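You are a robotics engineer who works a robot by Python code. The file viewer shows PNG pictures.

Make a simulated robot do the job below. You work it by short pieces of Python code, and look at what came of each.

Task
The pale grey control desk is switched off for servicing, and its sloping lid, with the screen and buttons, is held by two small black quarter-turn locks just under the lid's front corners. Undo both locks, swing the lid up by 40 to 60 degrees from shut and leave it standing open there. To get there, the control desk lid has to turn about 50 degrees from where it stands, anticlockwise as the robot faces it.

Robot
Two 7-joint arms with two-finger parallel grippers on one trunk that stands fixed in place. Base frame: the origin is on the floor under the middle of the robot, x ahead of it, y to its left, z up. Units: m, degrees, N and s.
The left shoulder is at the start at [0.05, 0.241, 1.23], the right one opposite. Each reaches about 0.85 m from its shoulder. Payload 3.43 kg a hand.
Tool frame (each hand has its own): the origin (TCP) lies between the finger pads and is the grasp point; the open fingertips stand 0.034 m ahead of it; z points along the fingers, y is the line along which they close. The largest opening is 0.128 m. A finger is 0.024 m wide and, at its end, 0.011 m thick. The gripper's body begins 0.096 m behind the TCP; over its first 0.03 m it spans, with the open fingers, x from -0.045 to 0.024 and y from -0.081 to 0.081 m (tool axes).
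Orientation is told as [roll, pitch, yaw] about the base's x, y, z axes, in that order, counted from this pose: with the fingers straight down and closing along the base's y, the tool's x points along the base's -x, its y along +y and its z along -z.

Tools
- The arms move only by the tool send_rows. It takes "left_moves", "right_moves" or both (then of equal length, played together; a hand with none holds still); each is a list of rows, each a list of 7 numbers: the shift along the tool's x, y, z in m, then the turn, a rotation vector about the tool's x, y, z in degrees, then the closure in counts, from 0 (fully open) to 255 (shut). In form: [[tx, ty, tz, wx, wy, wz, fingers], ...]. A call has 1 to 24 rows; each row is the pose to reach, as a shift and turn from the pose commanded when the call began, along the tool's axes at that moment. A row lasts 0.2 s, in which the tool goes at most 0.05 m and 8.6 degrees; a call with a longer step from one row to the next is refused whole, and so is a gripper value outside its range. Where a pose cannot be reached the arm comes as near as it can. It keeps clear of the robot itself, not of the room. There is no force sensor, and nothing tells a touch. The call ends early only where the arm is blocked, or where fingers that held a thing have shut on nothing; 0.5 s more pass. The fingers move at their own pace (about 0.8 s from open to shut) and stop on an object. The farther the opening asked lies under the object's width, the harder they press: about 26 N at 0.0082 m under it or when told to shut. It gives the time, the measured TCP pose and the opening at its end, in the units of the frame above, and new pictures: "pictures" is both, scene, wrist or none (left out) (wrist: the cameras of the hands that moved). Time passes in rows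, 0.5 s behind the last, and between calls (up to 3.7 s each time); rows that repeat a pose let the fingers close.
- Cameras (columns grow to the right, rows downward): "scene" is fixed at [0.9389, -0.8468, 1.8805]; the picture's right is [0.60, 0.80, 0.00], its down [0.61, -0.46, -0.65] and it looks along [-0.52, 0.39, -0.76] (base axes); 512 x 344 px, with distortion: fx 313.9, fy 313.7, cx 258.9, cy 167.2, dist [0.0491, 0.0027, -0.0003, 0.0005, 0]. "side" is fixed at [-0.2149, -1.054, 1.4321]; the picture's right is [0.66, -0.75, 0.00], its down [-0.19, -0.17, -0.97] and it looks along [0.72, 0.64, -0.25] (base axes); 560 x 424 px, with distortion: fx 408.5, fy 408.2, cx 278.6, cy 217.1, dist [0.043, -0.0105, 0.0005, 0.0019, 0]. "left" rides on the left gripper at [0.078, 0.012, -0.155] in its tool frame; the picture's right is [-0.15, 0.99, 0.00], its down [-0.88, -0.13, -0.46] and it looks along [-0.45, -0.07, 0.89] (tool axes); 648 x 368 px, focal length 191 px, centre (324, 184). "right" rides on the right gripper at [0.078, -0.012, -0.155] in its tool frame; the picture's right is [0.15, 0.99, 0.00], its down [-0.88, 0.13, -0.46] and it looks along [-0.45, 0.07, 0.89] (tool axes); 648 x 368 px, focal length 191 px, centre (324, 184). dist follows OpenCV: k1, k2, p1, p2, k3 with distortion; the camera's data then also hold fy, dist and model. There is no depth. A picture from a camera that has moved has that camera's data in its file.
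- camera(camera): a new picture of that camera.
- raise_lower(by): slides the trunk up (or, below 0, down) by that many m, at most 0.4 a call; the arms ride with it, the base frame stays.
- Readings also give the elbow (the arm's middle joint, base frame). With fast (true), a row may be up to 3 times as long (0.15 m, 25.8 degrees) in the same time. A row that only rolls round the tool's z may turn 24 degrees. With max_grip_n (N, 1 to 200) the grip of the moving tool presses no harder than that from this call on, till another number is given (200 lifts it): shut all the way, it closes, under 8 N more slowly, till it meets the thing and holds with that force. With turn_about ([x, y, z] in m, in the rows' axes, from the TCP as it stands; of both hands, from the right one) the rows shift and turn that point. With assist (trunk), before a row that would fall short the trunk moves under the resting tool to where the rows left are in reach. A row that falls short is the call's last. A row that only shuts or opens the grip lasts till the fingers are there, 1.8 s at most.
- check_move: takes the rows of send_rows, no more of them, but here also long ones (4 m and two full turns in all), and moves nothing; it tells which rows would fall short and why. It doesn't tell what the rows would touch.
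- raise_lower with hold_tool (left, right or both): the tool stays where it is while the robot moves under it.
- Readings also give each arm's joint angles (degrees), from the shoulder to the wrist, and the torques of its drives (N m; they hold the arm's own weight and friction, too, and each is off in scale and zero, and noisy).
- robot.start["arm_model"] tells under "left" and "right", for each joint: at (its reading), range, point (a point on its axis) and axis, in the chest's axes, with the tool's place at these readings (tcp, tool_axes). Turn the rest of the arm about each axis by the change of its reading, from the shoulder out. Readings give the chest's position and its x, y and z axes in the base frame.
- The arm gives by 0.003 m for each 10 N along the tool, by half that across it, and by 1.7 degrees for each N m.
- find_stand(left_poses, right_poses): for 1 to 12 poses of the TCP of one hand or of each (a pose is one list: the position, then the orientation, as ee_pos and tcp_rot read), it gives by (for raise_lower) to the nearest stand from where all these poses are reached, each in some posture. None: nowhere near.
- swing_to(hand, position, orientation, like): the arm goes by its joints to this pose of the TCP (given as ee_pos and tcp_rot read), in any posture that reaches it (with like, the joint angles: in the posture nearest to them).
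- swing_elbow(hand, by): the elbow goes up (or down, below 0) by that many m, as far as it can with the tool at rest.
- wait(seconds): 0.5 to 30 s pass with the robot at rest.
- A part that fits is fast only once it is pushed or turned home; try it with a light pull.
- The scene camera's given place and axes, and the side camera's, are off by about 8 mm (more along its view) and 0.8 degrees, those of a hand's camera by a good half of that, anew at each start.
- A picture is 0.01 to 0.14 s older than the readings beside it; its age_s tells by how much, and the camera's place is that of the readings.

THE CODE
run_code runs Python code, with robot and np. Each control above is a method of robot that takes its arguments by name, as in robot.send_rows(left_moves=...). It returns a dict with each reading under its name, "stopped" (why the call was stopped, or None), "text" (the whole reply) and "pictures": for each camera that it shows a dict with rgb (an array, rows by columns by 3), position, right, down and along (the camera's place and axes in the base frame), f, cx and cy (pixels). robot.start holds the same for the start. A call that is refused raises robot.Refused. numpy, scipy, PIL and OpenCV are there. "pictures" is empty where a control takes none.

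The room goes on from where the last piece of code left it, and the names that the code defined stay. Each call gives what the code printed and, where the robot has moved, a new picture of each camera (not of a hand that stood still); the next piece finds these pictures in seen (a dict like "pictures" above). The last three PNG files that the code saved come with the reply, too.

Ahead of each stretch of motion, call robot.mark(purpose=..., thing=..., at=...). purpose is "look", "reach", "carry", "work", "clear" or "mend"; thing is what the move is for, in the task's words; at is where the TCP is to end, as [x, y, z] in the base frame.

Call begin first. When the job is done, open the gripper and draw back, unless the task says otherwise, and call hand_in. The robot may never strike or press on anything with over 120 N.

Request:
begin()

```text
The code runs in /workdir/runs/start0.
time: 0.0
left_ee_pos: [0.3003, -0.0596, 1.3979]
left_tcp_rot: [-0.1, 0.1, 0.0]
left_gripper_width: 0.1279
left_joint angles: [148.5, -5.7, -90.2, 54.2, -35.3, 115.2, -107.0]
left_joint torques: [6.53, 7.44, 3.55, -4.6, -0.05, 0.04, 0.09]
left_elbow: [0.2103, 0.1888, 1.4892]
right_ee_pos: [0.2549, -0.2719, 1.3979]
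right_tcp_rot: [0.2, 0.0, 0.0]
right_gripper_width: 0.1281
right_joint angles: [8.0, 144.7, 36.2, 91.8, -24.8, 115.2, -146.5]
right_joint torques: [4.55, 4.38, 2.21, -3.56, -0.02, -0.04, 0.01]
right_elbow: [0.0288, -0.4102, 1.486]
trunk travel left (down, up): [-0.401, 0.0]
chest position: [0.0007, 0.0012, 1.2305]
chest axes: [[1.0, 0.0002, 0.0], [-0.0002, 1.0, 0.0], [0.0, 0.0, 1.0]]
at 0 s; pictures: scene, right, left, side
```

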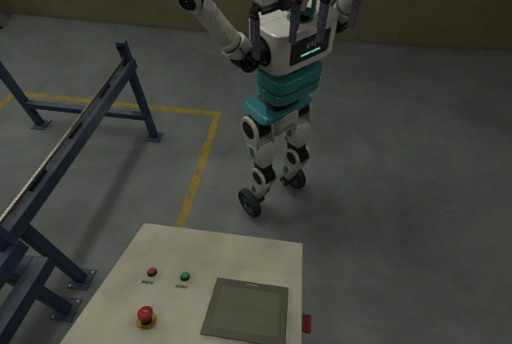

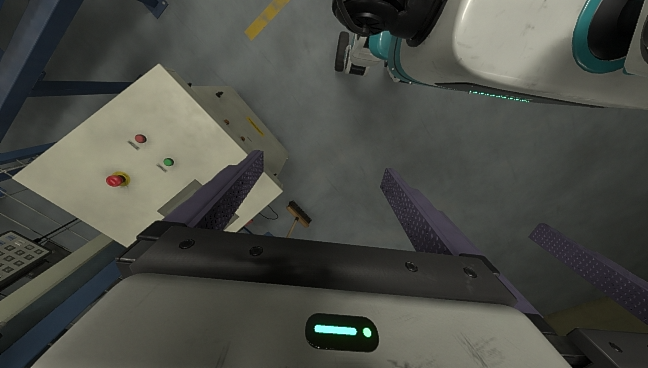

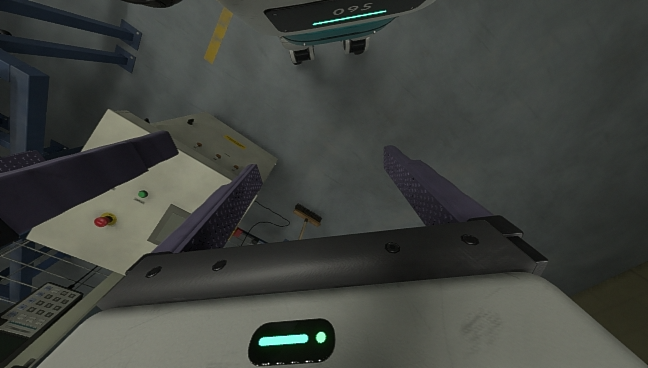

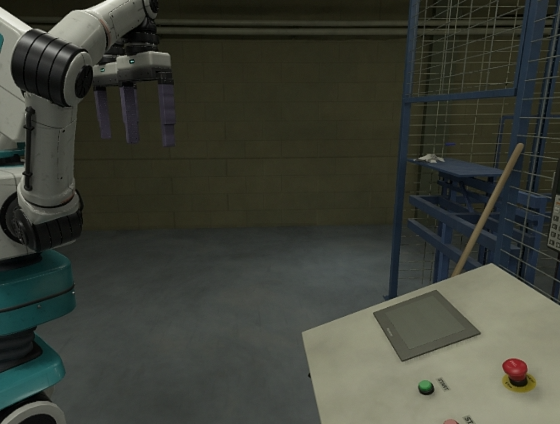

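```python
import cv2, json
from PIL import Image
S=robot.start
print(S.keys())
print(S['arm_model'])
for k,p in S['pictures'].items():
    print(k,{a:b for a,b in p.items() if a!='rgb'})
def save(p,name,box=None,s=2,g=1.0):
    im=p['rgb'] if isinstance(p,dict) else p
    im=np.asarray(im).astype(np.uint8)
    if box: im=im[box[1]:box[3],box[0]:box[2]]
    im=cv2.resize(im,None,fx=s,fy=s,interpolation=cv2.INTER_CUBIC)
    if g!=1.0: im=(255*(im/255.)**g).astype(np.uint8)
    Image.fromarray(im).save(name)
P0=S['pictures']
save(P0['right'],'a.png',(0,40,330,260),4,0.7)
save(P0['left'],'b.png',(0,90,330,290),4,0.7)
save(P0['side'],'c.png',(280,220,560,424),4,0.8)
```

```text
dict_keys(['stopped', 'text', 'time', 'left_ee_pos', 'left_tcp_rot', 'left_gripper_width', 'left_joint angles', 'left_joint torques', 'left_elbow', 'right_ee_pos', 'right_tcp_rot', 'right_gripper_width', 'right_joint angles', 'right_joint torques', 'right_elbow', 'trunk travel left (down, up)', 'chest position', 'chest axes', 'pictures', 'arm_model'])
{'left': {'at': [148.46, -5.74, -90.2, 54.17, -35.33, 115.16, -107.02], 'range': [[-66.0, 170.0], [-23.0, 147.0], [-147.0, 147.0], [2.0, 144.0], [-164.0, 164.0], [-115.0, 115.0], [-172.0, 172.0]], 'point': [[0.05, 0.1767, 0.0], [0.05, 0.2411, 0.0], [0.0984, 0.2319, 0.0789], [0.2104, 0.1903, 0.2611], [0.2448, 0.1172, 0.3168], [0.2988, -0.0593, 0.4037], [0.2988, -0.0593, 0.3487]], 'axis': [[0.0, -1.0, 0.0], [-0.8523, 0.0, 0.5231], [-0.5205, 0.1, -0.848], [0.8524, 0.0035, -0.5228], [-0.2647, 0.8652, -0.4258], [0.9562, 0.2928, 0.0006], [-0.0008, 0.0005, 1.0]], 'slides': [False, False, False, False, False, False, False], 'tcp': [0.299, -0.0594, 0.1677], 'tool_axes': [[-1.0, -0.0001, -0.0008], [-0.0001, 1.0, -0.0005], [0.0008, -0.0005, -1.0]]}, 'right': {'at':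 [8.02, 144.65, 36.18, 91.76, -24.83, 115.16, -146.54], 'range': [[-66.0, 170.0], [-23.0, 147.0], [-147.0, 147.0], [2.0, 144.0], [-164.0, 164.0], [-115.0, 115.0], [-172.0, 172.0]], 'point': [[0.05, -0.1768, 0.0], [0.05, -0.2412, 0.0], [0.0394, -0.295, 0.0751], [0.0298, -0.4109, 0.2594], [0.1004, -0.3742, 0.3167], [0.2544, -0.2724, 0.4035], [0.2544, -0.2724, 0.3485]], 'axis': [[0.0, -1.0, 0.0], [-0.9902, 0.0, -0.1395], [-0.1138, -0.5786, 0.8077], [-0.6497, 0.6583, 0.38], [0.7547, 0.4991, 0.4258], [-0.5516, 0.8341, 0.0], [0.0005, 0.0004, -1.0]], 'slides': [False, False, False, False, False, False, False], 'tcp': [0.2545, -0.2723, 0.1675], 'tool_axes': [[-1.0, -0.0003, -0.0005], [-0.0003, 1.0, 0.0004], [0.0005, 0.0004, -1.0]]}}
scene {'position': array([ 0.9389, -0.8468,  1.8805]), 'right': array([0.5994, 0.8004, 0.    ]), 'down': array([ 0.6091, -0.4561, -0.6488]), 'along': array([-0.5193,  0.3889, -0.7609]), 'f': 313.9, 'cx': 258.9, 'cy': 167.2, 'fy': 313.7, 'dist': array([ 0.0491,  0.0027, -0.0003,  0.0005,  0.    ]), 'model': 'radial', 'age_s': 0.017}
right {'position': array([ 0.1767, -0.2856,  1.5534]), 'right': array([-0.1467,  0.9892,  0.0021]), 'down': array([0.8808, 0.1295, 0.4553]), 'along': array([ 0.4501,  0.0687, -0.8904]), 'f': 191.1, 'cx': 324.0, 'cy': 184.0, 'age_s': 0.046}
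left {'position': array([ 0.22  , -0.0479,  1.5516]), 'right': array([ 1.456e-01,  9.894e-01, -7.000e-04]), 'down': array([ 0.8801, -0.1292,  0.4569]), 'along': array([ 0.4519, -0.0672, -0.8895]), 'f': 191.1, 'cx': 324.0, 'cy': 184.0, 'age_s': 0.022}
side {'position': array([-0.2149, -1.054 ,  1.4321]), 'right': array([ 0.6631, -0.7485,  0.    ]), 'down': array([-0.1884, -0.1669, -0.9678]), 'along': array([ 0.7244,  0.6418, -0.2516]), 'f': 408.5, 'cx': 278.6, 'cy': 217.1, 'fy': 408.2, 'dist': array([ 0.043 , -0.0105,  0.0005,  0.0019,  0.    ]), 'model': 'radial', 'age_s': 0.031}
at 0 s; pictures: a.png, b.png, c.png
```

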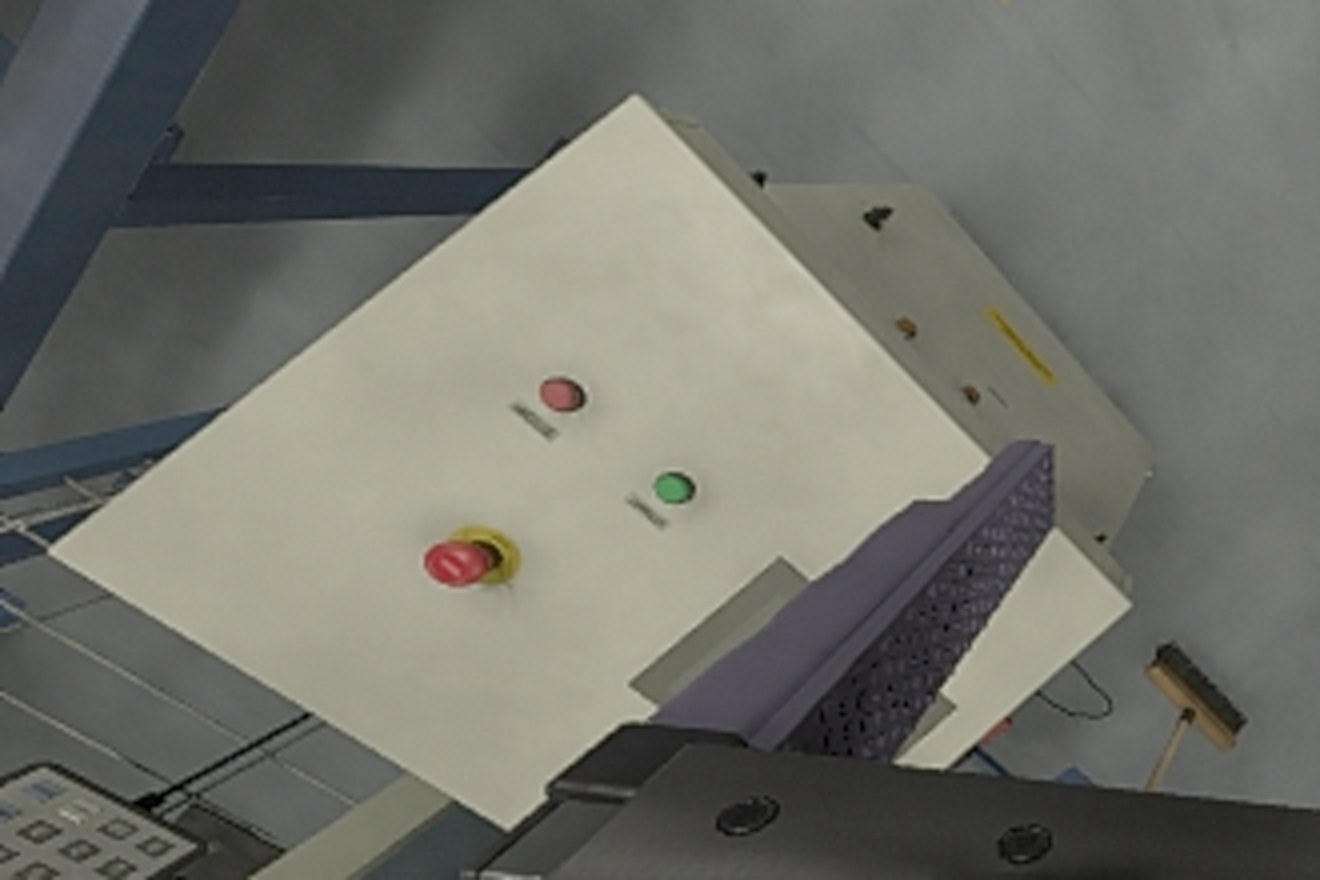

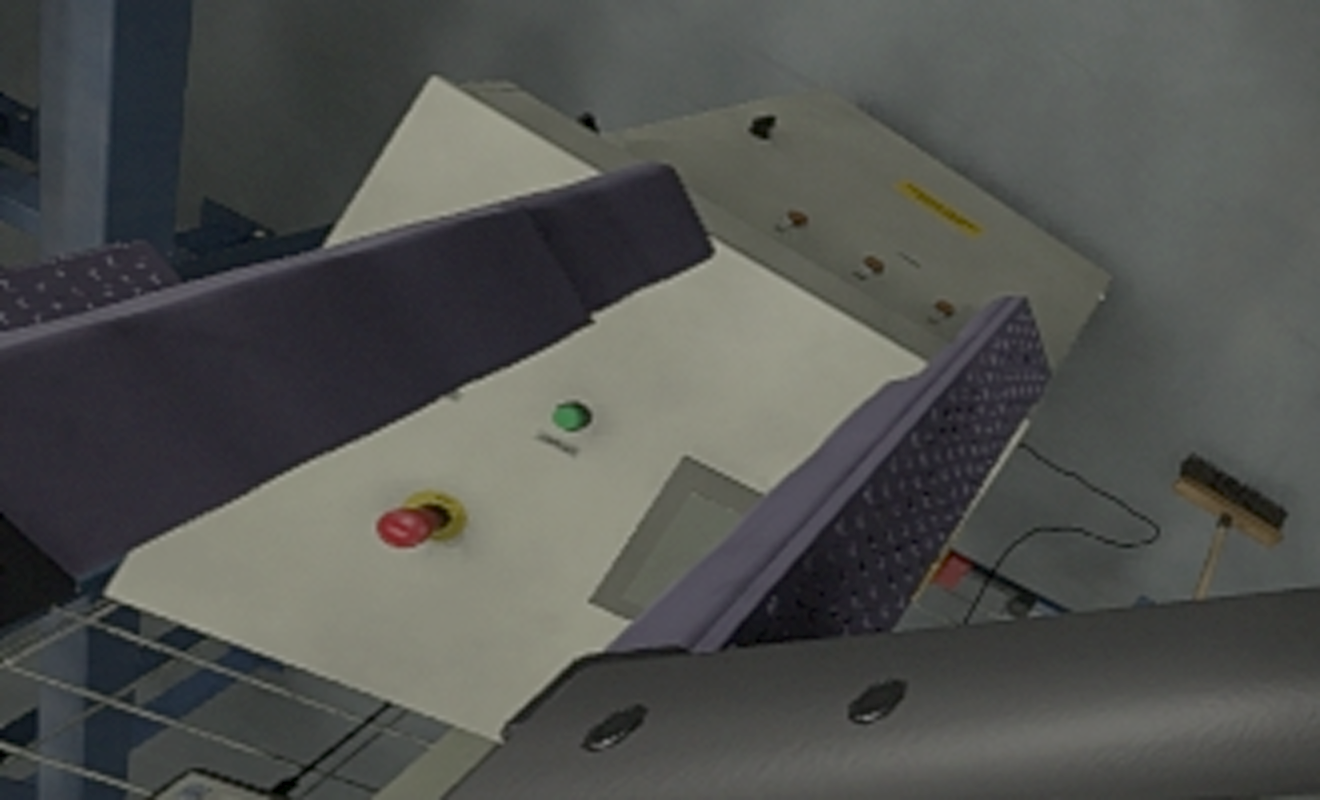

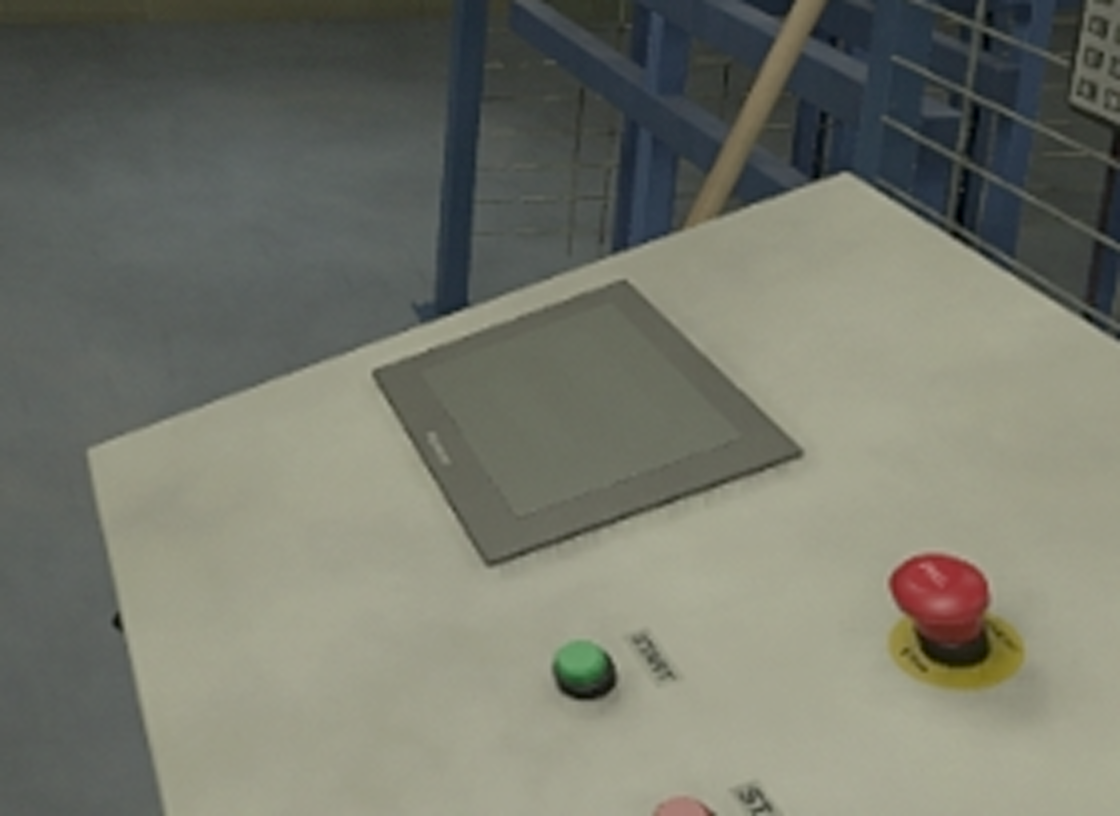

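```python
from scipy.spatial.transform import Rotation as Rot
np.set_printoptions(precision=4,suppress=True,linewidth=150)
def ray(p,u,v):
    if 'dist' in p and p['dist'] is not None:
        K=np.array([[p['f'],0,p['cx']],[0,p.get('fy',p['f']),p['cy']],[0,0,1.]])
        x,y=cv2.undistortPoints(np.array([[[u,v]]],float),K,np.array(p['dist'],float))[0,0]
    else: x,y=(u-p['cx'])/p['f'],(v-p['cy'])/p['f']
    d=x*np.array(p['right'])+y*np.array(p['down'])+np.array(p['along'])
    return np.array(p['position']),d/np.linalg.norm(d)
def proj(p,X):
    d=np.array(X)-p['position']; c=np.array([d@p['right'],d@p['down'],d@p['along']])
    if 'dist' in p and p['dist'] is not None:
        K=np.array([[p['f'],0,p['cx']],[0,p.get('fy',p['f']),p['cy']],[0,0,1.]])
        return cv2.projectPoints(c[None],np.zeros(3),np.zeros(3),K,np.array(p['dist'],float))[0][0,0]
    return np.array([p['cx']+p['f']*c[0]/c[2],p['cy']+p['f']*c[1]/c[2]])
def tri(obs):
    A=np.zeros((3,3));b=np.zeros(3)
    for p,u,v in obs:
        o,d=ray(p,u,v);M=np.eye(3)-np.outer(d,d);A+=M;b+=M@o
    X=np.linalg.solve(A,b)
    return X,[np.round(proj(p,X)-[u,v],1) for p,u,v in obs]
def cp(x,y,ox,oy,s): return (ox+(x+.5)/s-.5, oy+(y+.5)/s-.5)
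r=lambda x,y:(P0['right'],)+cp(x,y,0,40,4)
l=lambda x,y:(P0['left'],)+cp(x,y,0,90,4)
sd=lambda x,y:(P0['side'],)+cp(x,y,280,220,4)
sc=lambda x,y:(P0['scene'],x,y)
F={
'FR':[r(637,93),l(434,74),sc(145,223.5)],
'FL':[r(1132,604),sd(88,451),sc(302.5,243)],
'BR':[r(48,551),l(105,595)],
'BL':[sd(847,172)],
'green':[r(673,488),l(569,416),sd(581,662),sc(185,275.5)],
'estop':[r(455,563),l(403,527),sd(938,580),sc(145,313)],
'scrFR':[r(781,557),l(686,456),sd(490,564),sc(217,278)],
'scrBR':[r(629,686),l(589,601),sd(803,453),sc(200,334)],
'lockR':[r(759,179),l(588,122)],
'lockL':[r(1100,539),sd(117,621)],
'door':[r(878,216),l(763,127)],
}
X={}
for k,o in F.items():
    if len(o)>1:
        X[k],e=tri(o);print(k,X[k],e)
save(P0['scene'],'a.png',(40,200,340,344),4,0.8)
save(P0['right'],'b.png',(150,55,300,205),8,0.7)
```

```text
FR [ 0.1827 -0.8229  0.8217] [array([-0.2, -1.9]), array([0.4, 1.5]), array([0.2, 0.1])]
FL [ 0.6071 -0.4039  0.8232] [array([-0.2,  0.5]), array([-2.4, -0.7]), array([-0.9,  1.4])]
BR [ 0.5351 -1.134   1.054 ] [array([ 0.9, -0.9]), array([-0.5,  0.9])]
green [ 0.4923 -0.8023  0.91  ] [array([-1. , -0.6]), array([0.8, 1.7]), array([-1.8,  1.6]), array([-0.4, -0.3])]
estop [ 0.5504 -0.9352  0.9853] [array([-1.5, -0.5]), array([1.2, 2. ]), array([-0.6,  2.9]), array([-0.2, -1.4])]
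scrFR [ 0.5562 -0.7259  0.8982] [array([-0.9, -0.4]), array([0.4, 1.2]), array([-2.,  1.]), array([-0.3,  0.2])]
scrBR [ 0.6768 -0.8457  0.9612] [array([-1.1, -0.8]), array([1.3, 1.4]), array([-0.6,  0.9]), array([-0.6, -0.7])]
lockR [ 0.2414 -0.7892  0.7339] [array([ 0.2, -1. ]), array([0.1, 1. ])]
lockL [ 0.579  -0.4611  0.7257] [array([-0. ,  0.1]), array([-0.2,  0.1])]
door [ 0.2915 -0.8396  0.4058] [array([ 0.2, -0.6]), array([0.1, 0.6])]
at 0 s; pictures: a.png, b.png
```

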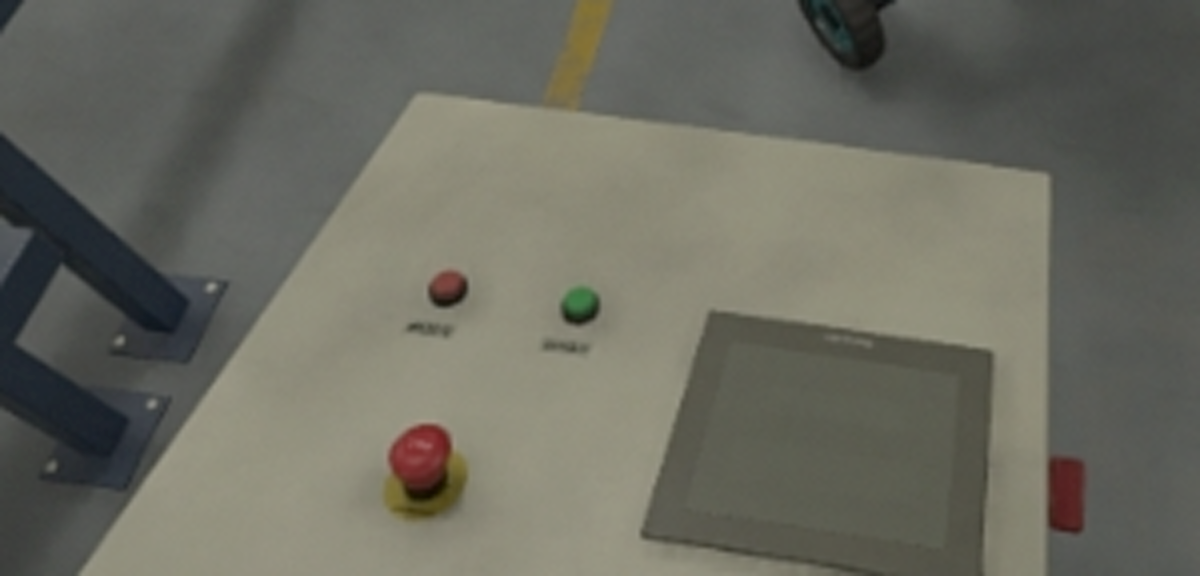

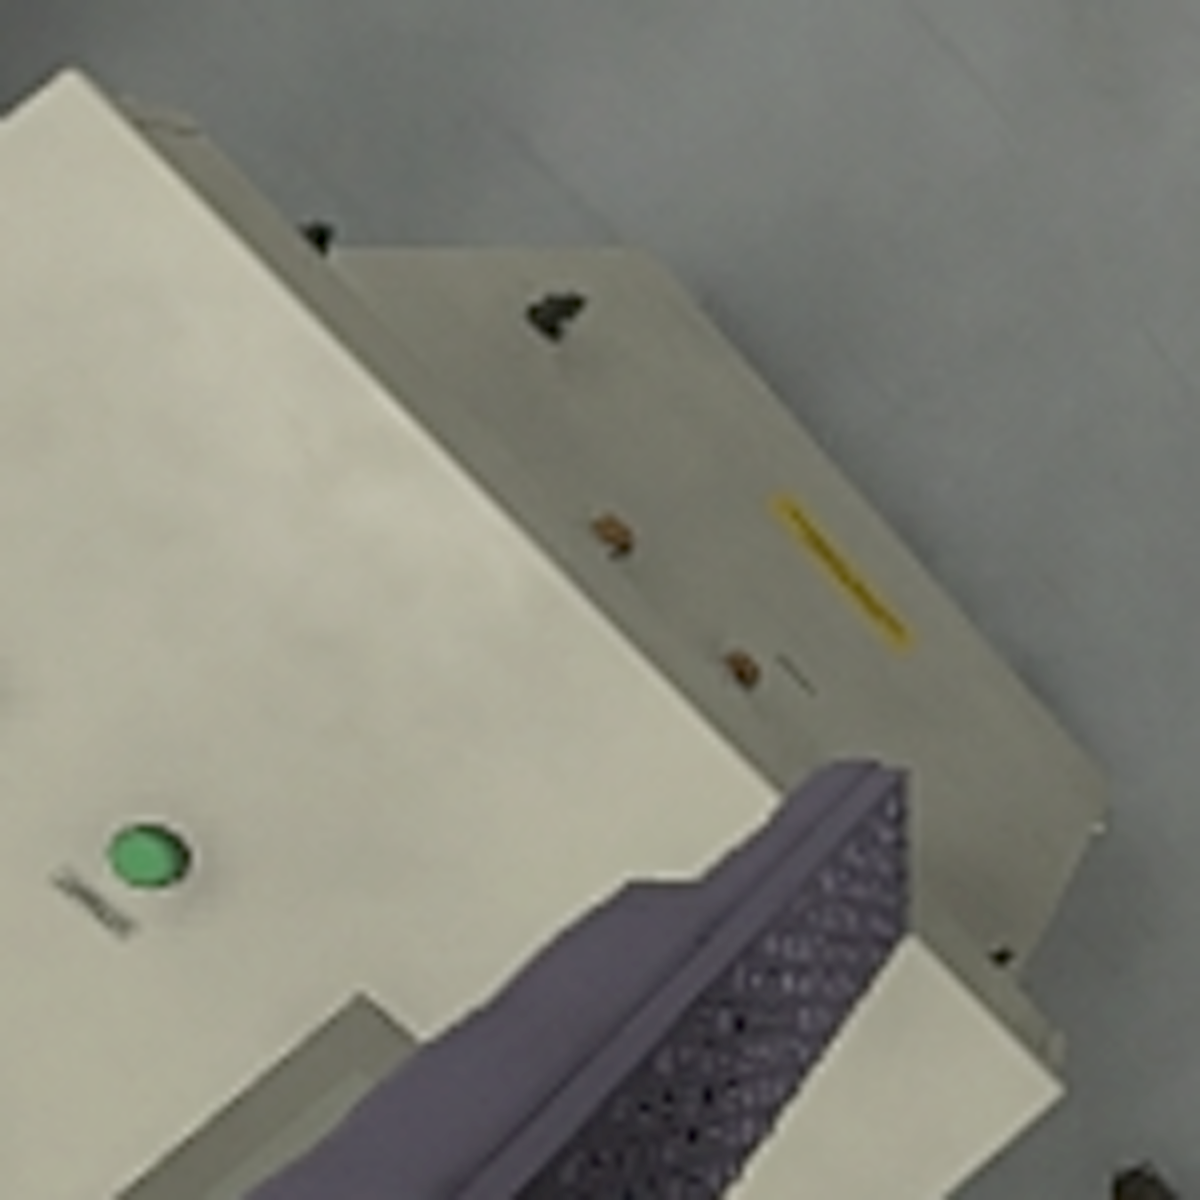

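```python
from scipy.optimize import least_squares
AM=S['arm_model']['right']
def fk(q,zc,full=False,AM=AM):
    R=np.eye(3);t=np.zeros(3);pts=[]
    for i in range(7):
        p=np.array(AM['point'][i]);a=np.array(AM['axis'][i]);a=a/np.linalg.norm(a)
        pts.append(R@p+t)
        Ri=Rot.from_rotvec(a*np.radians(q[i]-AM['at'][i])).as_matrix()
        t=t+R@(p-Ri@p);R=R@Ri
    c=np.array([0.0007,0.0012,zc])
    P=R@np.array(AM['tcp'])+t+c;Rt=R@np.array(AM['tool_axes']).T
    if full: return P,Rt,np.array(pts)+c
    return P,Rt
rng=np.array(AM['range'])
def ik(P,R,zc,q0,wmid=0.0,w0=0.0):
    mid=rng.mean(1);half=(rng[:,1]-rng[:,0])/2
    def f(q):
        p,r_=fk(q,zc)
        return np.r_[(p-P)*100,Rot.from_matrix(r_@R.T).as_rotvec()*30,wmid*((q-mid)/half)**3,w0*(q-q0)/100]
    s=least_squares(f,np.clip(q0,rng[:,0]+.5,rng[:,1]-.5),bounds=(rng[:,0],rng[:,1]))
    return s.x,np.linalg.norm(s.fun[:6])
R0=np.diag([-1.,1,-1])
def R_of(rpy): return Rot.from_euler('xyz',rpy,degrees=True).as_matrix()@R0
def rpy_of(R): return Rot.from_matrix(R@R0.T).as_euler('xyz',degrees=True)
U=X['FL']-X['FR'];U[2]=0;U/=np.linalg.norm(U);Z=np.array([0,0,1.]);N=np.cross(U,Z)
O=(X['FL']+X['FR'])/2
print(U,N,O)
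def Rtool(pitch=0,roll=0,yaw=0):
    # pitch>0: fingers point down; roll about tool z; yaw about base z
    z=N;x=Z;y=np.cross(z,x);R=np.c_[x,y,z]
    R=Rot.from_rotvec(U*np.radians(pitch)).as_matrix()@R
    R=Rot.from_rotvec(Z*np.radians(yaw)).as_matrix()@R
    return R@Rot.from_rotvec([0,0,np.radians(roll)]).as_matrix()
print(Rtool(10))
for k in X: print(k,[(X[k]-O)@a for a in (U,N,Z)])
rs=np.random.RandomState(0)
for zc in (1.1,1.0,0.9):
  for nm in ('lockL','lockR'):
    sols=[]
    for i in range(12):
        q,e=ik(X[nm]-0.03*N,Rtool(),zc,rs.uniform(rng[:,0],rng[:,1]),wmid=0.3)
        if e<0.05 and not any(np.abs(q-s).max()<10 for s in sols): sols.append(q)
    for q in sols: print(zc,nm,q.round(0),fk(q,zc,True)[2][3])
```

```text
[0.7117 0.7025 0.    ] [ 0.7025 -0.7117  0.    ] [ 0.3949 -0.6134  0.8225]
[[ 0.122  -0.7117  0.6918]
 [-0.1236 -0.7025 -0.7009]
 [ 0.9848 -0.     -0.1736]]
FR [np.float64(-0.2982065404490978), np.float64(-1.3639319945864504e-18), np.float64(-0.0007801538099423411)]
FL [np.float64(0.2982065404490977), np.float64(4.087076749534579e-17), np.float64(0.0007801538099424521)]
BR [np.float64(-0.26588004011477157), np.float64(0.46898527506138304), np.float64(0.23155205555733094)]
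green [np.float64(-0.06332961806047724), np.float64(0.20287852600887277), np.float64(0.08750846960178149)]
estop [np.float64(-0.11535919735158463), np.float64(0.33827036746986694), np.float64(0.16281478557276663)]
scrFR [np.float64(0.0358037684186612), np.float64(0.1933927308139804), np.float64(0.07573910137529638)]
scrBR [np.float64(0.03744405655524857), np.float64(0.36329590596559), np.float64(0.13876572107319907)]
lockR [np.float64(-0.23272749946441212), np.float64(0.017269056585390945), np.float64(-0.08853317814145334)]
lockL [np.float64(0.23806387121116485), np.float64(0.020924103156127714), np.float64(-0.09679766436438175)]
door [np.float64(-0.23252853747717586), np.float64(0.08835986596100971), np.float64(-0.4166217972703662)]
1.1 lockL [  9.  22. -25.  75. -73. -63. -74.] [ 0.1154 -0.3472  0.8157]
1.1 lockL [  6.  13. -11.  75.  96.  54. 103.] [ 0.1029 -0.3046  0.8007]
1.1 lockR [  -9.   10.   78.   73.  -65.   35. -106.] [ 0.0053 -0.311   0.801 ]
1.1 lockR [  1.   9.  90.  73.  98. -45.  78.] [ 0.0536 -0.3057  0.7964]
1.1 lockR [-14.  80. -72.  73. -48. -83.   3.] [ 0.0391 -0.5421  1.0286]
1.0 lockL [  7.  24. -18.  96. -63. -64. -95.] [ 0.1046 -0.3591  0.7182]
1.0 lockL [  5.  13.  -6.  96. 110.  53.  79.] [ 0.0947 -0.3068  0.6998]
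1.0 lockR [143.  79. 121.  93. -39. -90.   9.] [ 0.0851 -0.5474  1.0284]
1.0 lockR [-53.  29.  48.  93.  74.  18. 163.] [-0.1521 -0.4048  0.832 ]
1.0 lockR [ -32.  101.  -63.   93.  140.   89. -172.] [ 0.0793 -0.548   1.029 ]
1.0 lockR [ -6.   8.  84.  93.  83. -39. 107.] [ 0.0212 -0.3033  0.6973]
1.0 lockR [-19.  11.  73.  93. -84.  25. -73.] [-0.0442 -0.3166  0.7143]
1.0 lockR [ 104.  131. -144.   93.  101.   45.  161.] [-0.133  -0.4826  0.9375]
1.0 lockR [ -3.  99. -87.  93. -44. -86.   4.] [ 0.0531 -0.5491  1.0303]
0.9 lockL [  12.   28.  -16.  110.  -50.  -71. -112.] [ 0.1272 -0.3796  0.6333]
0.9 lockL [  9.  13.  -4. 110. 123.  58.  57.] [ 0.1193 -0.3067  0.6045]
0.9 lockR [  78.  132. -121.  107.  115.   44.  159.] [-0.1416 -0.4822  0.929 ]
0.9 lockR [ 12. 118. -96. 107. -48. -78.   3.] [ 0.0229 -0.5238  1.0231]
0.9 lockR [ 12.  14.  96. 107.  58. -62. 122.] [ 0.112  -0.3321  0.6097]
0.9 lockR [-59.  28.  62. 107. 133.   8. 108.] [-0.1714 -0.4028  0.7563]
0.9 lockR [137.  58. 112. 107. -30. -95.  24.] [ 0.1561 -0.5133  1.0034]
at 0 s; pictures: none, as the robot has not moved
```

```python
def D(P): return np.array([(np.array(P)-O)@a for a in (U,N,Z)])
def W(u,n,z): return O+u*U+n*N+z*Z
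q0=np.array(S['right_joint angles'])
zc=1.03
Ppre=W(0.225,-0.12,-0.095)
for like in ([7,35,-25,110,-55,-64,-90],[5,13,-6,110,110,53,79],[-10,55,-35,115,-40,-70,-70]):
    q1,e=ik(Ppre,Rtool(),zc,np.array(like,float),w0=0.1)
    print(q1.round(0),e)
    for s in np.linspace(0,1,9):
        P,R,pts=fk(q0+(q1-q0)*s,zc,True);print('  ',P,D(P),R[:,2].round(2),pts[3])
print(rpy_of(Rtool()))
print(robot.find_stand(right_poses=[list(Ppre)+list(rpy_of(Rtool())),list(X['lockR'])+list(rpy_of(Rtool()))]))
```

```text
[ -3.  26. -31. 107. -69. -80. -90.] 7.426269176641373e-05
   [ 0.255  -0.2709  1.1973] [ 0.141  -0.3421  0.3749] [-0. -0. -1.] [ 0.0306 -0.4095  1.2896]
   [ 0.3623 -0.2994  1.1642] [ 0.1974 -0.2464  0.3417] [ 0.28  0.35 -0.89] [ 0.0444 -0.4718  1.2367]
   [ 0.4609 -0.3416  1.1297] [ 0.2379 -0.1471  0.3072] [ 0.55  0.53 -0.64] [ 0.0567 -0.5179  1.1687]
   [ 0.5389 -0.3917  1.0799] [ 0.2582 -0.0566  0.2574] [ 0.77  0.53 -0.35] [ 0.0662 -0.5443  1.0905]
   [ 0.5879 -0.4356  1.0109] [0.2623 0.0091 0.1885] [ 0.92  0.37 -0.11] [ 0.0718 -0.5491  1.0077]
   [ 0.6043 -0.4595  0.9295] [0.2571 0.0376 0.107 ] [0.99 0.11 0.06] [ 0.0732 -0.5319  0.9263]
   [ 0.588  -0.456   0.8477] [0.248  0.0237 0.0253] [ 0.98 -0.18  0.13] [ 0.0704 -0.494   0.8523]
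   [ 0.542  -0.4248  0.7776] [ 0.2372 -0.0309 -0.0449] [ 0.88 -0.47  0.11] [ 0.064  -0.4381  0.7911]
   [ 0.4707 -0.3699  0.7275] [ 0.225 -0.12  -0.095] [ 0.7  -0.71 -0.  ] [ 0.0552 -0.3683  0.7471]
[-10.   9. -14. 107.  98.  61.  85.] 8.050050159487848e-05
   [ 0.255  -0.2709  1.1973] [ 0.141  -0.3421  0.3749] [-0. -0. -1.] [ 0.0306 -0.4095  1.2896]
   [ 0.2566 -0.2639  1.1759] [ 0.1471 -0.3458  0.3535] [-0.17  0.53 -0.83] [ 0.0483 -0.4792  1.2282]
   [ 0.2621 -0.2687  1.1848] [ 0.1476 -0.3387  0.3624] [-0.29  0.88 -0.38] [ 0.062  -0.5272  1.1478]
   [ 0.2813 -0.3063  1.2021] [ 0.1349 -0.2984  0.3797] [-0.31  0.93  0.22] [ 0.0693 -0.549   1.0561]
   [ 0.3177 -0.3766  1.1933] [ 0.1114 -0.2228  0.3709] [-0.2   0.64  0.74] [ 0.069  -0.5425  0.9617]
   [ 0.3658 -0.4543  1.1304] [ 0.091  -0.1337  0.308 ] [0.02 0.15 0.99] [ 0.0614 -0.5083  0.8738]
   [ 0.4137 -0.4991  1.0098] [ 0.0936 -0.0681  0.1873] [ 0.29 -0.37  0.88] [ 0.0479 -0.4495  0.8006]
   [ 0.4502 -0.475   0.8589] [ 0.1366 -0.0597  0.0364] [ 0.53 -0.69  0.49] [ 0.0313 -0.3714  0.7492]
   [ 0.4707 -0.3699  0.7275] [ 0.225 -0.12  -0.095] [ 0.7  -0.71 -0.  ] [ 0.015  -0.2814  0.7242]
[  4.  34. -43. 107. -62. -90. -86.] 0.0001460133348437405
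   [ 0.255  -0.2709  1.1973] [ 0.141  -0.3421  0.3749] [-0. -0. -1.] [ 0.0306 -0.4095  1.2896]
   [ 0.3642 -0.2981  1.1666] [ 0.1996 -0.2459  0.3442] [ 0.29  0.35 -0.89] [ 0.041  -0.4685  1.2402]
   [ 0.4647 -0.3432  1.1362] [ 0.2395 -0.1433  0.3137] [ 0.58  0.52 -0.63] [ 0.0517 -0.5134  1.1775]
   [ 0.5436 -0.3986  1.0891] [ 0.2568 -0.0484  0.2667] [ 0.8   0.49 -0.34] [ 0.062  -0.5412  1.1053]
   [ 0.5926 -0.4473  1.0203] [0.2574 0.0207 0.1978] [ 0.94  0.32 -0.1 ] [ 0.071  -0.55    1.0282]
   [ 0.6082 -0.4732  0.9365] [0.2503 0.0501 0.114 ] [1.   0.05 0.05] [ 0.0782 -0.5392  0.9513]
   [ 0.591  -0.4676  0.8513] [0.2419 0.034  0.0288] [ 0.97 -0.23  0.11] [ 0.0831 -0.5097  0.8793]
   [ 0.5438 -0.431   0.7785] [ 0.2341 -0.0252 -0.044 ] [ 0.86 -0.49  0.09] [ 0.0855 -0.4634  0.8169]
   [ 0.4707 -0.3699  0.7275] [ 0.225 -0.12  -0.095] [ 0.7  -0.71 -0.  ] [ 0.0853 -0.4033  0.768 ]
solution.py:74: UserWarning: Gimbal lock detected. Setting third angle to zero since it is not possible to uniquely determine all angles.
[-134.6273   90.        0.    ]
{'stopped': None, 'text': 'by: -0.2', 'by': -0.2, 'pictures': {}}
at 0 s; pictures: scene, side
```

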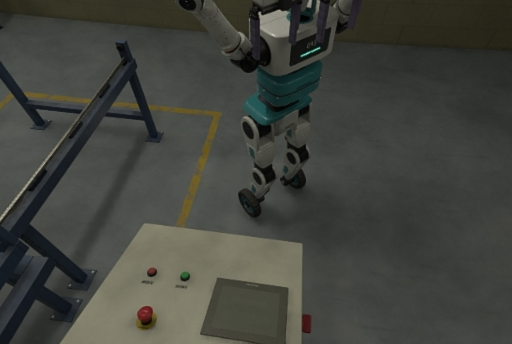

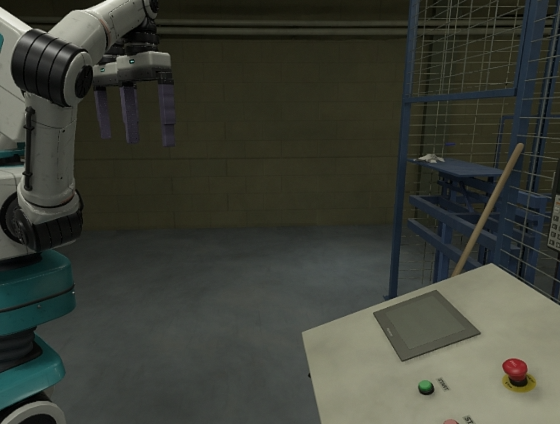

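```python
import warnings; warnings.filterwarnings('ignore')
from scipy.spatial.transform import Slerp
for roll,like in ((180,[-10,9,-14,107,98,61,-95]),(180,[0,30,-40,107,118,88,-86]),(90,[0,30,-40,107,118,88,-170]),(-90,[0,30,-40,107,118,88,0])):
    q1,e=ik(Ppre,Rtool(0,roll),zc,np.array(like,float),w0=0.1)
    print(roll,q1.round(0),e)
    for s in np.linspace(0,1,9):
        P,R,pts=fk(q0+(q1-q0)*s,zc,True);print('  ',P,D(P),R[:,2].round(2),pts[3])
def track(poses,q,zc,wmid=0.02):
    out=[]
    for P,R in poses:
        q,e=ik(P,R,zc,q,wmid=wmid,w0=0.3);out.append((q.copy(),e))
    return out
Pa,Ra=fk(q0,zc)
for roll in (180,):
    Rb=Rtool(0,roll);sl=Slerp([0,1],Rot.from_matrix([Ra,Rb]))
    poses=[(Pa+(Ppre-Pa)*s,sl(s).as_matrix()) for s in np.linspace(0,1,16)]
    for (q,e) in track(poses,q0,zc): print(q.round(0),round(e,3),fk(q,zc,True)[2][5])
```

```text
180 [-10.   9. -14. 107.  98.  61. -95.] 1.2392370887515048e-06
   [ 0.255  -0.2709  1.1973] [ 0.141  -0.3421  0.3749] [-0. -0. -1.] [ 0.0306 -0.4095  1.2896]
   [ 0.2566 -0.2639  1.1759] [ 0.1471 -0.3459  0.3535] [-0.17  0.53 -0.83] [ 0.0483 -0.4792  1.2282]
   [ 0.262  -0.2687  1.1849] [ 0.1476 -0.3387  0.3624] [-0.29  0.88 -0.38] [ 0.062  -0.5272  1.1479]
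   [ 0.2812 -0.3063  1.2021] [ 0.1348 -0.2985  0.3797] [-0.31  0.93  0.22] [ 0.0693 -0.549   1.0563]
   [ 0.3176 -0.3765  1.1934] [ 0.1114 -0.2228  0.3709] [-0.2   0.64  0.74] [ 0.069  -0.5425  0.9619]
   [ 0.3657 -0.4543  1.1305] [ 0.091  -0.1337  0.308 ] [0.02 0.15 0.99] [ 0.0614 -0.5084  0.874 ]
   [ 0.4137 -0.4991  1.0099] [ 0.0937 -0.0681  0.1874] [ 0.29 -0.37  0.88] [ 0.048  -0.4497  0.8008]
   [ 0.4502 -0.475   0.859 ] [ 0.1366 -0.0597  0.0365] [ 0.53 -0.69  0.49] [ 0.0314 -0.3718  0.7494]
   [ 0.4707 -0.3699  0.7275] [ 0.225 -0.12  -0.095] [ 0.7  -0.71  0.  ] [ 0.0151 -0.2818  0.7243]
180 [  2.  32. -39. 107. 116.  87. -87.] 4.765885723888884e-06
   [ 0.255  -0.2709  1.1973] [ 0.141  -0.3421  0.3749] [-0. -0. -1.] [ 0.0306 -0.4095  1.2896]
   [ 0.2423 -0.2669  1.1765] [ 0.1348 -0.3538  0.3541] [-0.22  0.49 -0.84] [ 0.042  -0.4693  1.2393]
   [ 0.2379 -0.272   1.1866] [ 0.1281 -0.3533  0.3642] [-0.39  0.82 -0.41] [ 0.0533 -0.5146  1.1753]
   [ 0.2518 -0.3068  1.2076] [ 0.1136 -0.3187  0.3852] [-0.44  0.88  0.17] [ 0.0633 -0.542   1.1016]
   [ 0.2886 -0.3732  1.2066] [ 0.0931 -0.2457  0.3842] [-0.35  0.63  0.7 ] [ 0.0714 -0.5499  1.023 ]
   [ 0.344  -0.4492  1.154 ] [ 0.0791 -0.1526  0.3315] [-0.12  0.16  0.98] [ 0.077  -0.5375  0.9447]
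   [ 0.4052 -0.4964  1.0398] [ 0.0895 -0.076   0.2174] [ 0.18 -0.35  0.92] [ 0.0797 -0.5059  0.8721]
   [ 0.4535 -0.4765  0.8832] [ 0.1379 -0.0563  0.0607] [ 0.49 -0.69  0.54] [ 0.0794 -0.4572  0.8098]
   [ 0.4707 -0.3699  0.7275] [ 0.225 -0.12  -0.095] [ 0.7  -0.71 -0.  ] [ 0.0766 -0.3946  0.7618]
90 [  11.   39.  -52.  107.  123.   96. -172.] 0.00023221823171212712
   [ 0.255  -0.2709  1.1973] [ 0.141  -0.3421  0.3749] [-0. -0. -1.] [ 0.0306 -0.4095  1.2896]
   [ 0.2366 -0.269   1.1779] [ 0.1293 -0.3563  0.3554] [-0.24  0.48 -0.84] [ 0.038  -0.4666  1.2421]
   [ 0.2287 -0.2758  1.19  ] [ 0.1189 -0.3571  0.3675] [-0.41  0.81 -0.41] [ 0.0471 -0.5107  1.1823]
   [ 0.2411 -0.3125  1.2128] [ 0.1019 -0.3222  0.3903] [-0.47  0.87  0.17] [ 0.0577 -0.5391  1.1137]
   [ 0.2785 -0.3805  1.2127] [ 0.0808 -0.2475  0.3902] [-0.38  0.6   0.7 ] [ 0.0691 -0.5499  1.0403]
   [ 0.3372 -0.4565  1.1598] [ 0.0692 -0.1522  0.3373] [-0.15  0.13  0.98] [ 0.0807 -0.5426  0.9666]
   [ 0.4034 -0.5013  1.0448] [ 0.0849 -0.0738  0.2224] [ 0.16 -0.37  0.91] [ 0.0918 -0.5177  0.897 ]
   [ 0.4558 -0.4776  0.8868] [ 0.1388 -0.0539  0.0644] [ 0.48 -0.69  0.54] [ 0.1015 -0.4768  0.8355]
   [ 0.4707 -0.3699  0.7275] [ 0.225 -0.12  -0.095] [ 0.7  -0.71  0.  ] [ 0.1093 -0.4227  0.7857]
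-90 [  2.  32. -39. 107. 115.  87.   3.] 1.4029546642601494e-05
   [ 0.255  -0.2709  1.1973] [ 0.141  -0.3421  0.3749] [-0. -0. -1.] [ 0.0306 -0.4095  1.2896]
   [ 0.2426 -0.2668  1.1765] [ 0.1351 -0.3536  0.354 ] [-0.22  0.49 -0.84] [ 0.0422 -0.4695  1.2392]
   [ 0.2383 -0.2719  1.1865] [ 0.1285 -0.3531  0.3641] [-0.39  0.83 -0.41] [ 0.0535 -0.5147  1.1749]
   [ 0.2523 -0.3066  1.2074] [ 0.114  -0.3185  0.385 ] [-0.44  0.88  0.17] [ 0.0635 -0.5422  1.1009]
   [ 0.2891 -0.373   1.2063] [ 0.0936 -0.2455  0.3839] [-0.34  0.63  0.7 ] [ 0.0715 -0.5498  1.0221]
   [ 0.3444 -0.449   1.1536] [ 0.0795 -0.1525  0.3312] [-0.12  0.16  0.98] [ 0.0768 -0.5372  0.9436]
   [ 0.4053 -0.4963  1.0395] [ 0.0896 -0.0761  0.217 ] [ 0.19 -0.35  0.92] [ 0.0791 -0.5053  0.8709]
   [ 0.4534 -0.4764  0.8829] [ 0.1379 -0.0564  0.0604] [ 0.49 -0.69  0.54] [ 0.0785 -0.4561  0.8086]
   [ 0.4707 -0.3699  0.7275] [ 0.225 -0.12  -0.095] [ 0.7  -0.71 -0.  ] [ 0.0753 -0.3931  0.7608]
[   8.  145.   36.   92.  -25.  115. -147.] 0.0 [ 0.2552 -0.2707  1.4333]
[  11.  142.   34.  101.  -30.  107. -144.] 0.0 [ 0.2465 -0.2671  1.4007]
[  14.  139.   32.  109.  -36.   99. -139.] 0.0 [ 0.2386 -0.2627  1.3653]
[  16.  137.   30.  118.  -43.   92. -134.] 0.0 [ 0.2316 -0.2576  1.3274]
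[  17.  136.   28.  126.  -50.   85. -127.] 0.0 [ 0.2259 -0.252   1.2868]
[  17.  136.   25.  134.  -59.   77. -118.] 0.001 [ 0.2217 -0.246   1.2439]
[  15.  137.   22.  142.  -71.   71. -107.] 0.001 [ 0.2193 -0.2398  1.1987]
[  8. 143.  19. 144. -82.  63. -95.] 1.508 [ 0.2345 -0.233   1.1627]
[ -4. 147.  20. 144. -96.  62. -79.] 3.31 [ 0.2571 -0.2226  1.1223]
[ -21.  147.   24.  144. -113.   72.  -60.] 4.15 [ 0.2725 -0.2095  1.0663]
[ -40.  147.   27.  144. -130.   88.  -45.] 3.601 [ 0.2719 -0.2012  0.9985]
[ -55.  147.   26.  144. -144.  101.  -34.] 1.486 [ 0.2559 -0.2051  0.9398]
[ -66.  147.   25.  140. -153.  109.  -29.] 0.26 [ 0.2532 -0.2098  0.8944]
[ -66.  147.   20.  136. -157.  106.  -25.] 3.683 [ 0.269  -0.2294  0.8765]
[ -66.  147.   17.  132. -159.  103.  -22.] 7.33 [ 0.2834 -0.2466  0.8638]
[ -66.  147.   14.  128. -161.  101.  -19.] 11.148 [ 0.2965 -0.2614  0.8548]
at 0 s; pictures: none, as the robot has not moved
```

```python
def ik_j(P,R,zc,q0,j,val):
    def f(q):
        p,r_=fk(q,zc)
        return np.r_[(p-P)*100,Rot.from_matrix(r_@R.T).as_rotvec()*30,(q[j]-val)*0.01]
    s=least_squares(f,np.clip(q0,rng[:,0]+.5,rng[:,1]-.5),bounds=(rng[:,0],rng[:,1]))
    return s.x,np.linalg.norm(s.fun[:6])
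for zc in (1.03,1.08,1.12):
  for nm,qq in (('lockL',[7,24,-18,96,-63,-64,-95]),('lockR',[-14,80,-72,73,-48,-83,3])):
    q=np.array(qq,float)
    for j2 in ((15,25,35,45,60,75) if nm=='lockL' else (90,75,60,50,45,40)):
        q,e=ik_j(X[nm]-0.02*N,Rtool(),zc,q,1,j2);print(zc,nm,q.round(0),round(e,3),fk(q,zc,True)[2][3])
```

```text
1.03 lockL [  6.  15.  -9.  89. -73. -54. -93.] 0.0 [ 0.1011 -0.3172  0.7334]
1.03 lockL [  9.  25. -21.  89. -64. -64. -88.] 0.0 [ 0.1122 -0.3645  0.7521]
1.03 lockL [ 15.  35. -36.  89. -55. -74. -82.] 0.0 [ 0.1337 -0.4081  0.7823]
1.03 lockL [ 30.  45. -62.  89. -41. -85. -71.] 0.0 [ 0.1744 -0.4467  0.8338]
1.03 lockL [ 49.  48. -90.  89. -28. -93. -60.] 0.003 [ 0.2173 -0.4581  0.8845]
1.03 lockL [ 49.  48. -90.  89. -28. -93. -60.] 0.006 [ 0.2173 -0.4581  0.8845]
1.03 lockR [  2.  94. -90.  87. -45. -84.   3.] 0.001 [ 0.0507 -0.5506  1.0291]
1.03 lockR [  2.  94. -90.  87. -45. -84.   3.] 0.004 [ 0.0507 -0.5506  1.029 ]
1.03 lockR [  2.  94. -90.  87. -45. -84.   3.] 0.008 [ 0.0507 -0.5506  1.029 ]
1.03 lockR [  2.  94. -90.  87. -45. -84.   3.] 0.01 [ 0.0507 -0.5506  1.029 ]
1.03 lockR [  2.  94. -90.  87. -45. -84.   3.] 0.012 [ 0.0507 -0.5506  1.0289]
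1.03 lockR [  2.  94. -90.  87. -45. -84.   3.] 0.013 [ 0.0507 -0.5506  1.0289]
1.08 lockL [  7.  15. -12.  78. -79. -54. -81.] 0.0 [ 0.1066 -0.3162  0.7841]
1.08 lockL [ 11.  25. -27.  78. -68. -65. -77.] 0.0 [ 0.1212 -0.3628  0.8035]
1.08 lockL [ 19.  35. -47.  78. -55. -76. -71.] 0.0 [ 0.1504 -0.4058  0.837 ]
1.08 lockL [ 45.  43. -90.  78. -30. -91. -54.] 0.001 [ 0.2195 -0.4363  0.9083]
1.08 lockL [ 45.  43. -90.  78. -30. -91. -54.] 0.004 [ 0.2195 -0.4363  0.9083]
1.08 lockL [ 45.  43. -90.  78. -30. -91. -54.] 0.008 [ 0.2195 -0.4363  0.9084]
1.08 lockR [  2.  84. -90.  76. -45. -83.   4.] 0.001 [ 0.0523 -0.5463  1.0283]
1.08 lockR [  50.   80. -147.   76.  -36.  -88.   10.] 0.002 [ 0.0876 -0.5438  1.0267]
1.08 lockR [  50.   80. -147.   76.  -36.  -88.   10.] 0.008 [ 0.0877 -0.5438  1.0266]
1.08 lockR [  50.   80. -147.   76.  -36.  -88.   10.] 0.011 [ 0.0877 -0.5438  1.0266]
1.08 lockR [  50.   80. -147.   76.  -36.  -88.   10.] 0.013 [ 0.0877 -0.5438  1.0266]
1.08 lockR [  50.   80. -147.   76.  -36.  -88.   10.] 0.015 [ 0.0878 -0.5437  1.0265]
1.12 lockL [  9.  15. -15.  68. -84. -56. -71.] 0.0 [ 0.1181 -0.315   0.8262]
1.12 lockL [ 14.  25. -34.  68. -69. -67. -68.] 0.0 [ 0.1366 -0.3609  0.847 ]
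1.12 lockL [ 27.  35. -64.  68. -48. -80. -59.] 0.0 [ 0.1795 -0.4031  0.8891]
1.12 lockL [ 41.  38. -90.  68. -32. -88. -50.] 0.002 [ 0.2212 -0.4137  0.927 ]
1.12 lockL [ 41.  38. -90.  68. -32. -88. -50.] 0.006 [ 0.2212 -0.4138  0.9271]
1.12 lockL [ 41.  38. -90.  68. -32. -88. -50.] 0.01 [ 0.2212 -0.4138  0.9271]
1.12 lockR [  2.  76. -90.  66. -45. -82.   6.] 0.004 [ 0.0533 -0.5361  1.0261]
1.12 lockR [-17.  75. -64.  66. -52. -78.   2.] 0.0 [ 0.0301 -0.5347  1.0241]
1.12 lockR [-46.  60.  -9.  66. -78. -61.  -6.] 0.0 [-0.048  -0.5069  0.9955]
1.12 lockR [-46.  50.   7.  66. -93. -51.  -7.] 0.0 [-0.0769 -0.4791  0.9682]
1.12 lockR [ -44.   45.   14.   66. -101.  -46.   -6.] 0.0 [-0.0864 -0.4626  0.9523]
1.12 lockR [ -42.   40.   21.   66. -111.  -41.   -4.] 0.0 [-0.0921 -0.4447  0.9351]
at 0 s; pictures: none, as the robot has not moved
```

```python
Ppre=W(0.232,-0.11,-0.093)
P1=Ppre+[0,0,0.14]
q1,e=ik_j(P1,Rtool(),1.23,np.array([4,34,-43,107,-62,-90,-86.]),2,-42);print(q1,e)
Pa=fk(q0,1.23)[0];dv=(P1-Pa)/np.linalg.norm(P1-Pa)
for s in np.linspace(0,1,17):
    P,R,pts=fk(q0+(q1-q0)*s,1.23,True)
    tips=[D(P+R@[0,y,0.034]) for y in (-.075,.075)]
    print(D(P),np.linalg.norm(np.cross(P-Pa,dv)).round(3),tips[0],tips[1],(P+R@[0.09,0,-.155]))
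```

```text
[  4.327   28.8595 -42.      92.8248 -66.5732 -84.1897 -77.0724] 4.966627549047224e-12
[ 0.141  -0.3421  0.5749] 0.0 [ 0.0883 -0.2887  0.5409] [ 0.1936 -0.3955  0.5408] [ 0.1651 -0.2708  1.5524]
[ 0.1704 -0.292   0.5616] 0.047 [ 0.1208 -0.2489  0.512 ] [ 0.237  -0.3375  0.5455] [ 0.1992 -0.3023  1.5232]
[ 0.1956 -0.2378  0.5504] 0.096 [ 0.1531 -0.2062  0.4874] [ 0.2705 -0.272   0.5537] [ 0.2364 -0.3307  1.4932]
[ 0.2148 -0.1805  0.5379] 0.145 [ 0.1827 -0.1609  0.4647] [ 0.2916 -0.2007  0.5598] [ 0.2752 -0.3574  1.462 ]
[ 0.2272 -0.1223  0.5209] 0.19 [ 0.208  -0.1138  0.4413] [ 0.3001 -0.1267  0.559 ] [ 0.3139 -0.3828  1.4286]
[ 0.2332 -0.0658  0.4971] 0.23 [ 0.2285 -0.0669  0.4149] [ 0.2971 -0.0542  0.5476] [ 0.3507 -0.4067  1.392 ]
[ 0.2337 -0.0141  0.4653] 0.262 [ 0.2441 -0.0227  0.384 ] [0.285  0.0125 0.524 ] [ 0.3843 -0.4281  1.3516]
[0.2306 0.0298 0.4255] 0.284 [0.2557 0.0165 0.3482] [0.2666 0.0694 0.4881] [ 0.413  -0.4456  1.3073]
[0.2256 0.0634 0.3789] 0.294 [0.2642 0.0482 0.3078] [0.245  0.1132 0.4416] [ 0.436  -0.4574  1.2596]
[0.2203 0.0849 0.3276] 0.292 [0.2709 0.0703 0.2642] [0.2229 0.1416 0.3872] [ 0.4523 -0.4619  1.2098]
[0.2162 0.093  0.2741] 0.277 [0.2767 0.0816 0.2194] [0.2026 0.1536 0.3282] [ 0.4616 -0.4579  1.1598]
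[0.214  0.0877 0.2213] 0.251 [0.2824 0.0814 0.1758] [0.1855 0.1491 0.2682] [ 0.4637 -0.4449  1.1114]
[0.2143 0.0692 0.1719] 0.215 [0.2883 0.0696 0.1357] [0.1725 0.1288 0.2104] [ 0.4586 -0.4228  1.0669]
[0.2169 0.0387 0.1282] 0.169 [0.2944 0.0467 0.1014] [0.1637 0.0942 0.1577] [ 0.4467 -0.3922  1.028 ]
[ 0.2214 -0.0024  0.0922] 0.117 [0.3001 0.014  0.0745] [0.1587 0.0472 0.1121] [ 0.4282 -0.3541  0.9965]
[ 0.2267 -0.0526  0.0649] 0.06 [ 0.3046 -0.0274  0.0562] [ 0.1568 -0.0102  0.075 ] [ 0.4038 -0.3101  0.9735]
[ 0.232 -0.11   0.047] 0.0 [ 0.307 -0.076  0.047] [ 0.157 -0.076  0.047] [ 0.3738 -0.2618  0.9595]
at 0 s; pictures: none, as the robot has not moved
```

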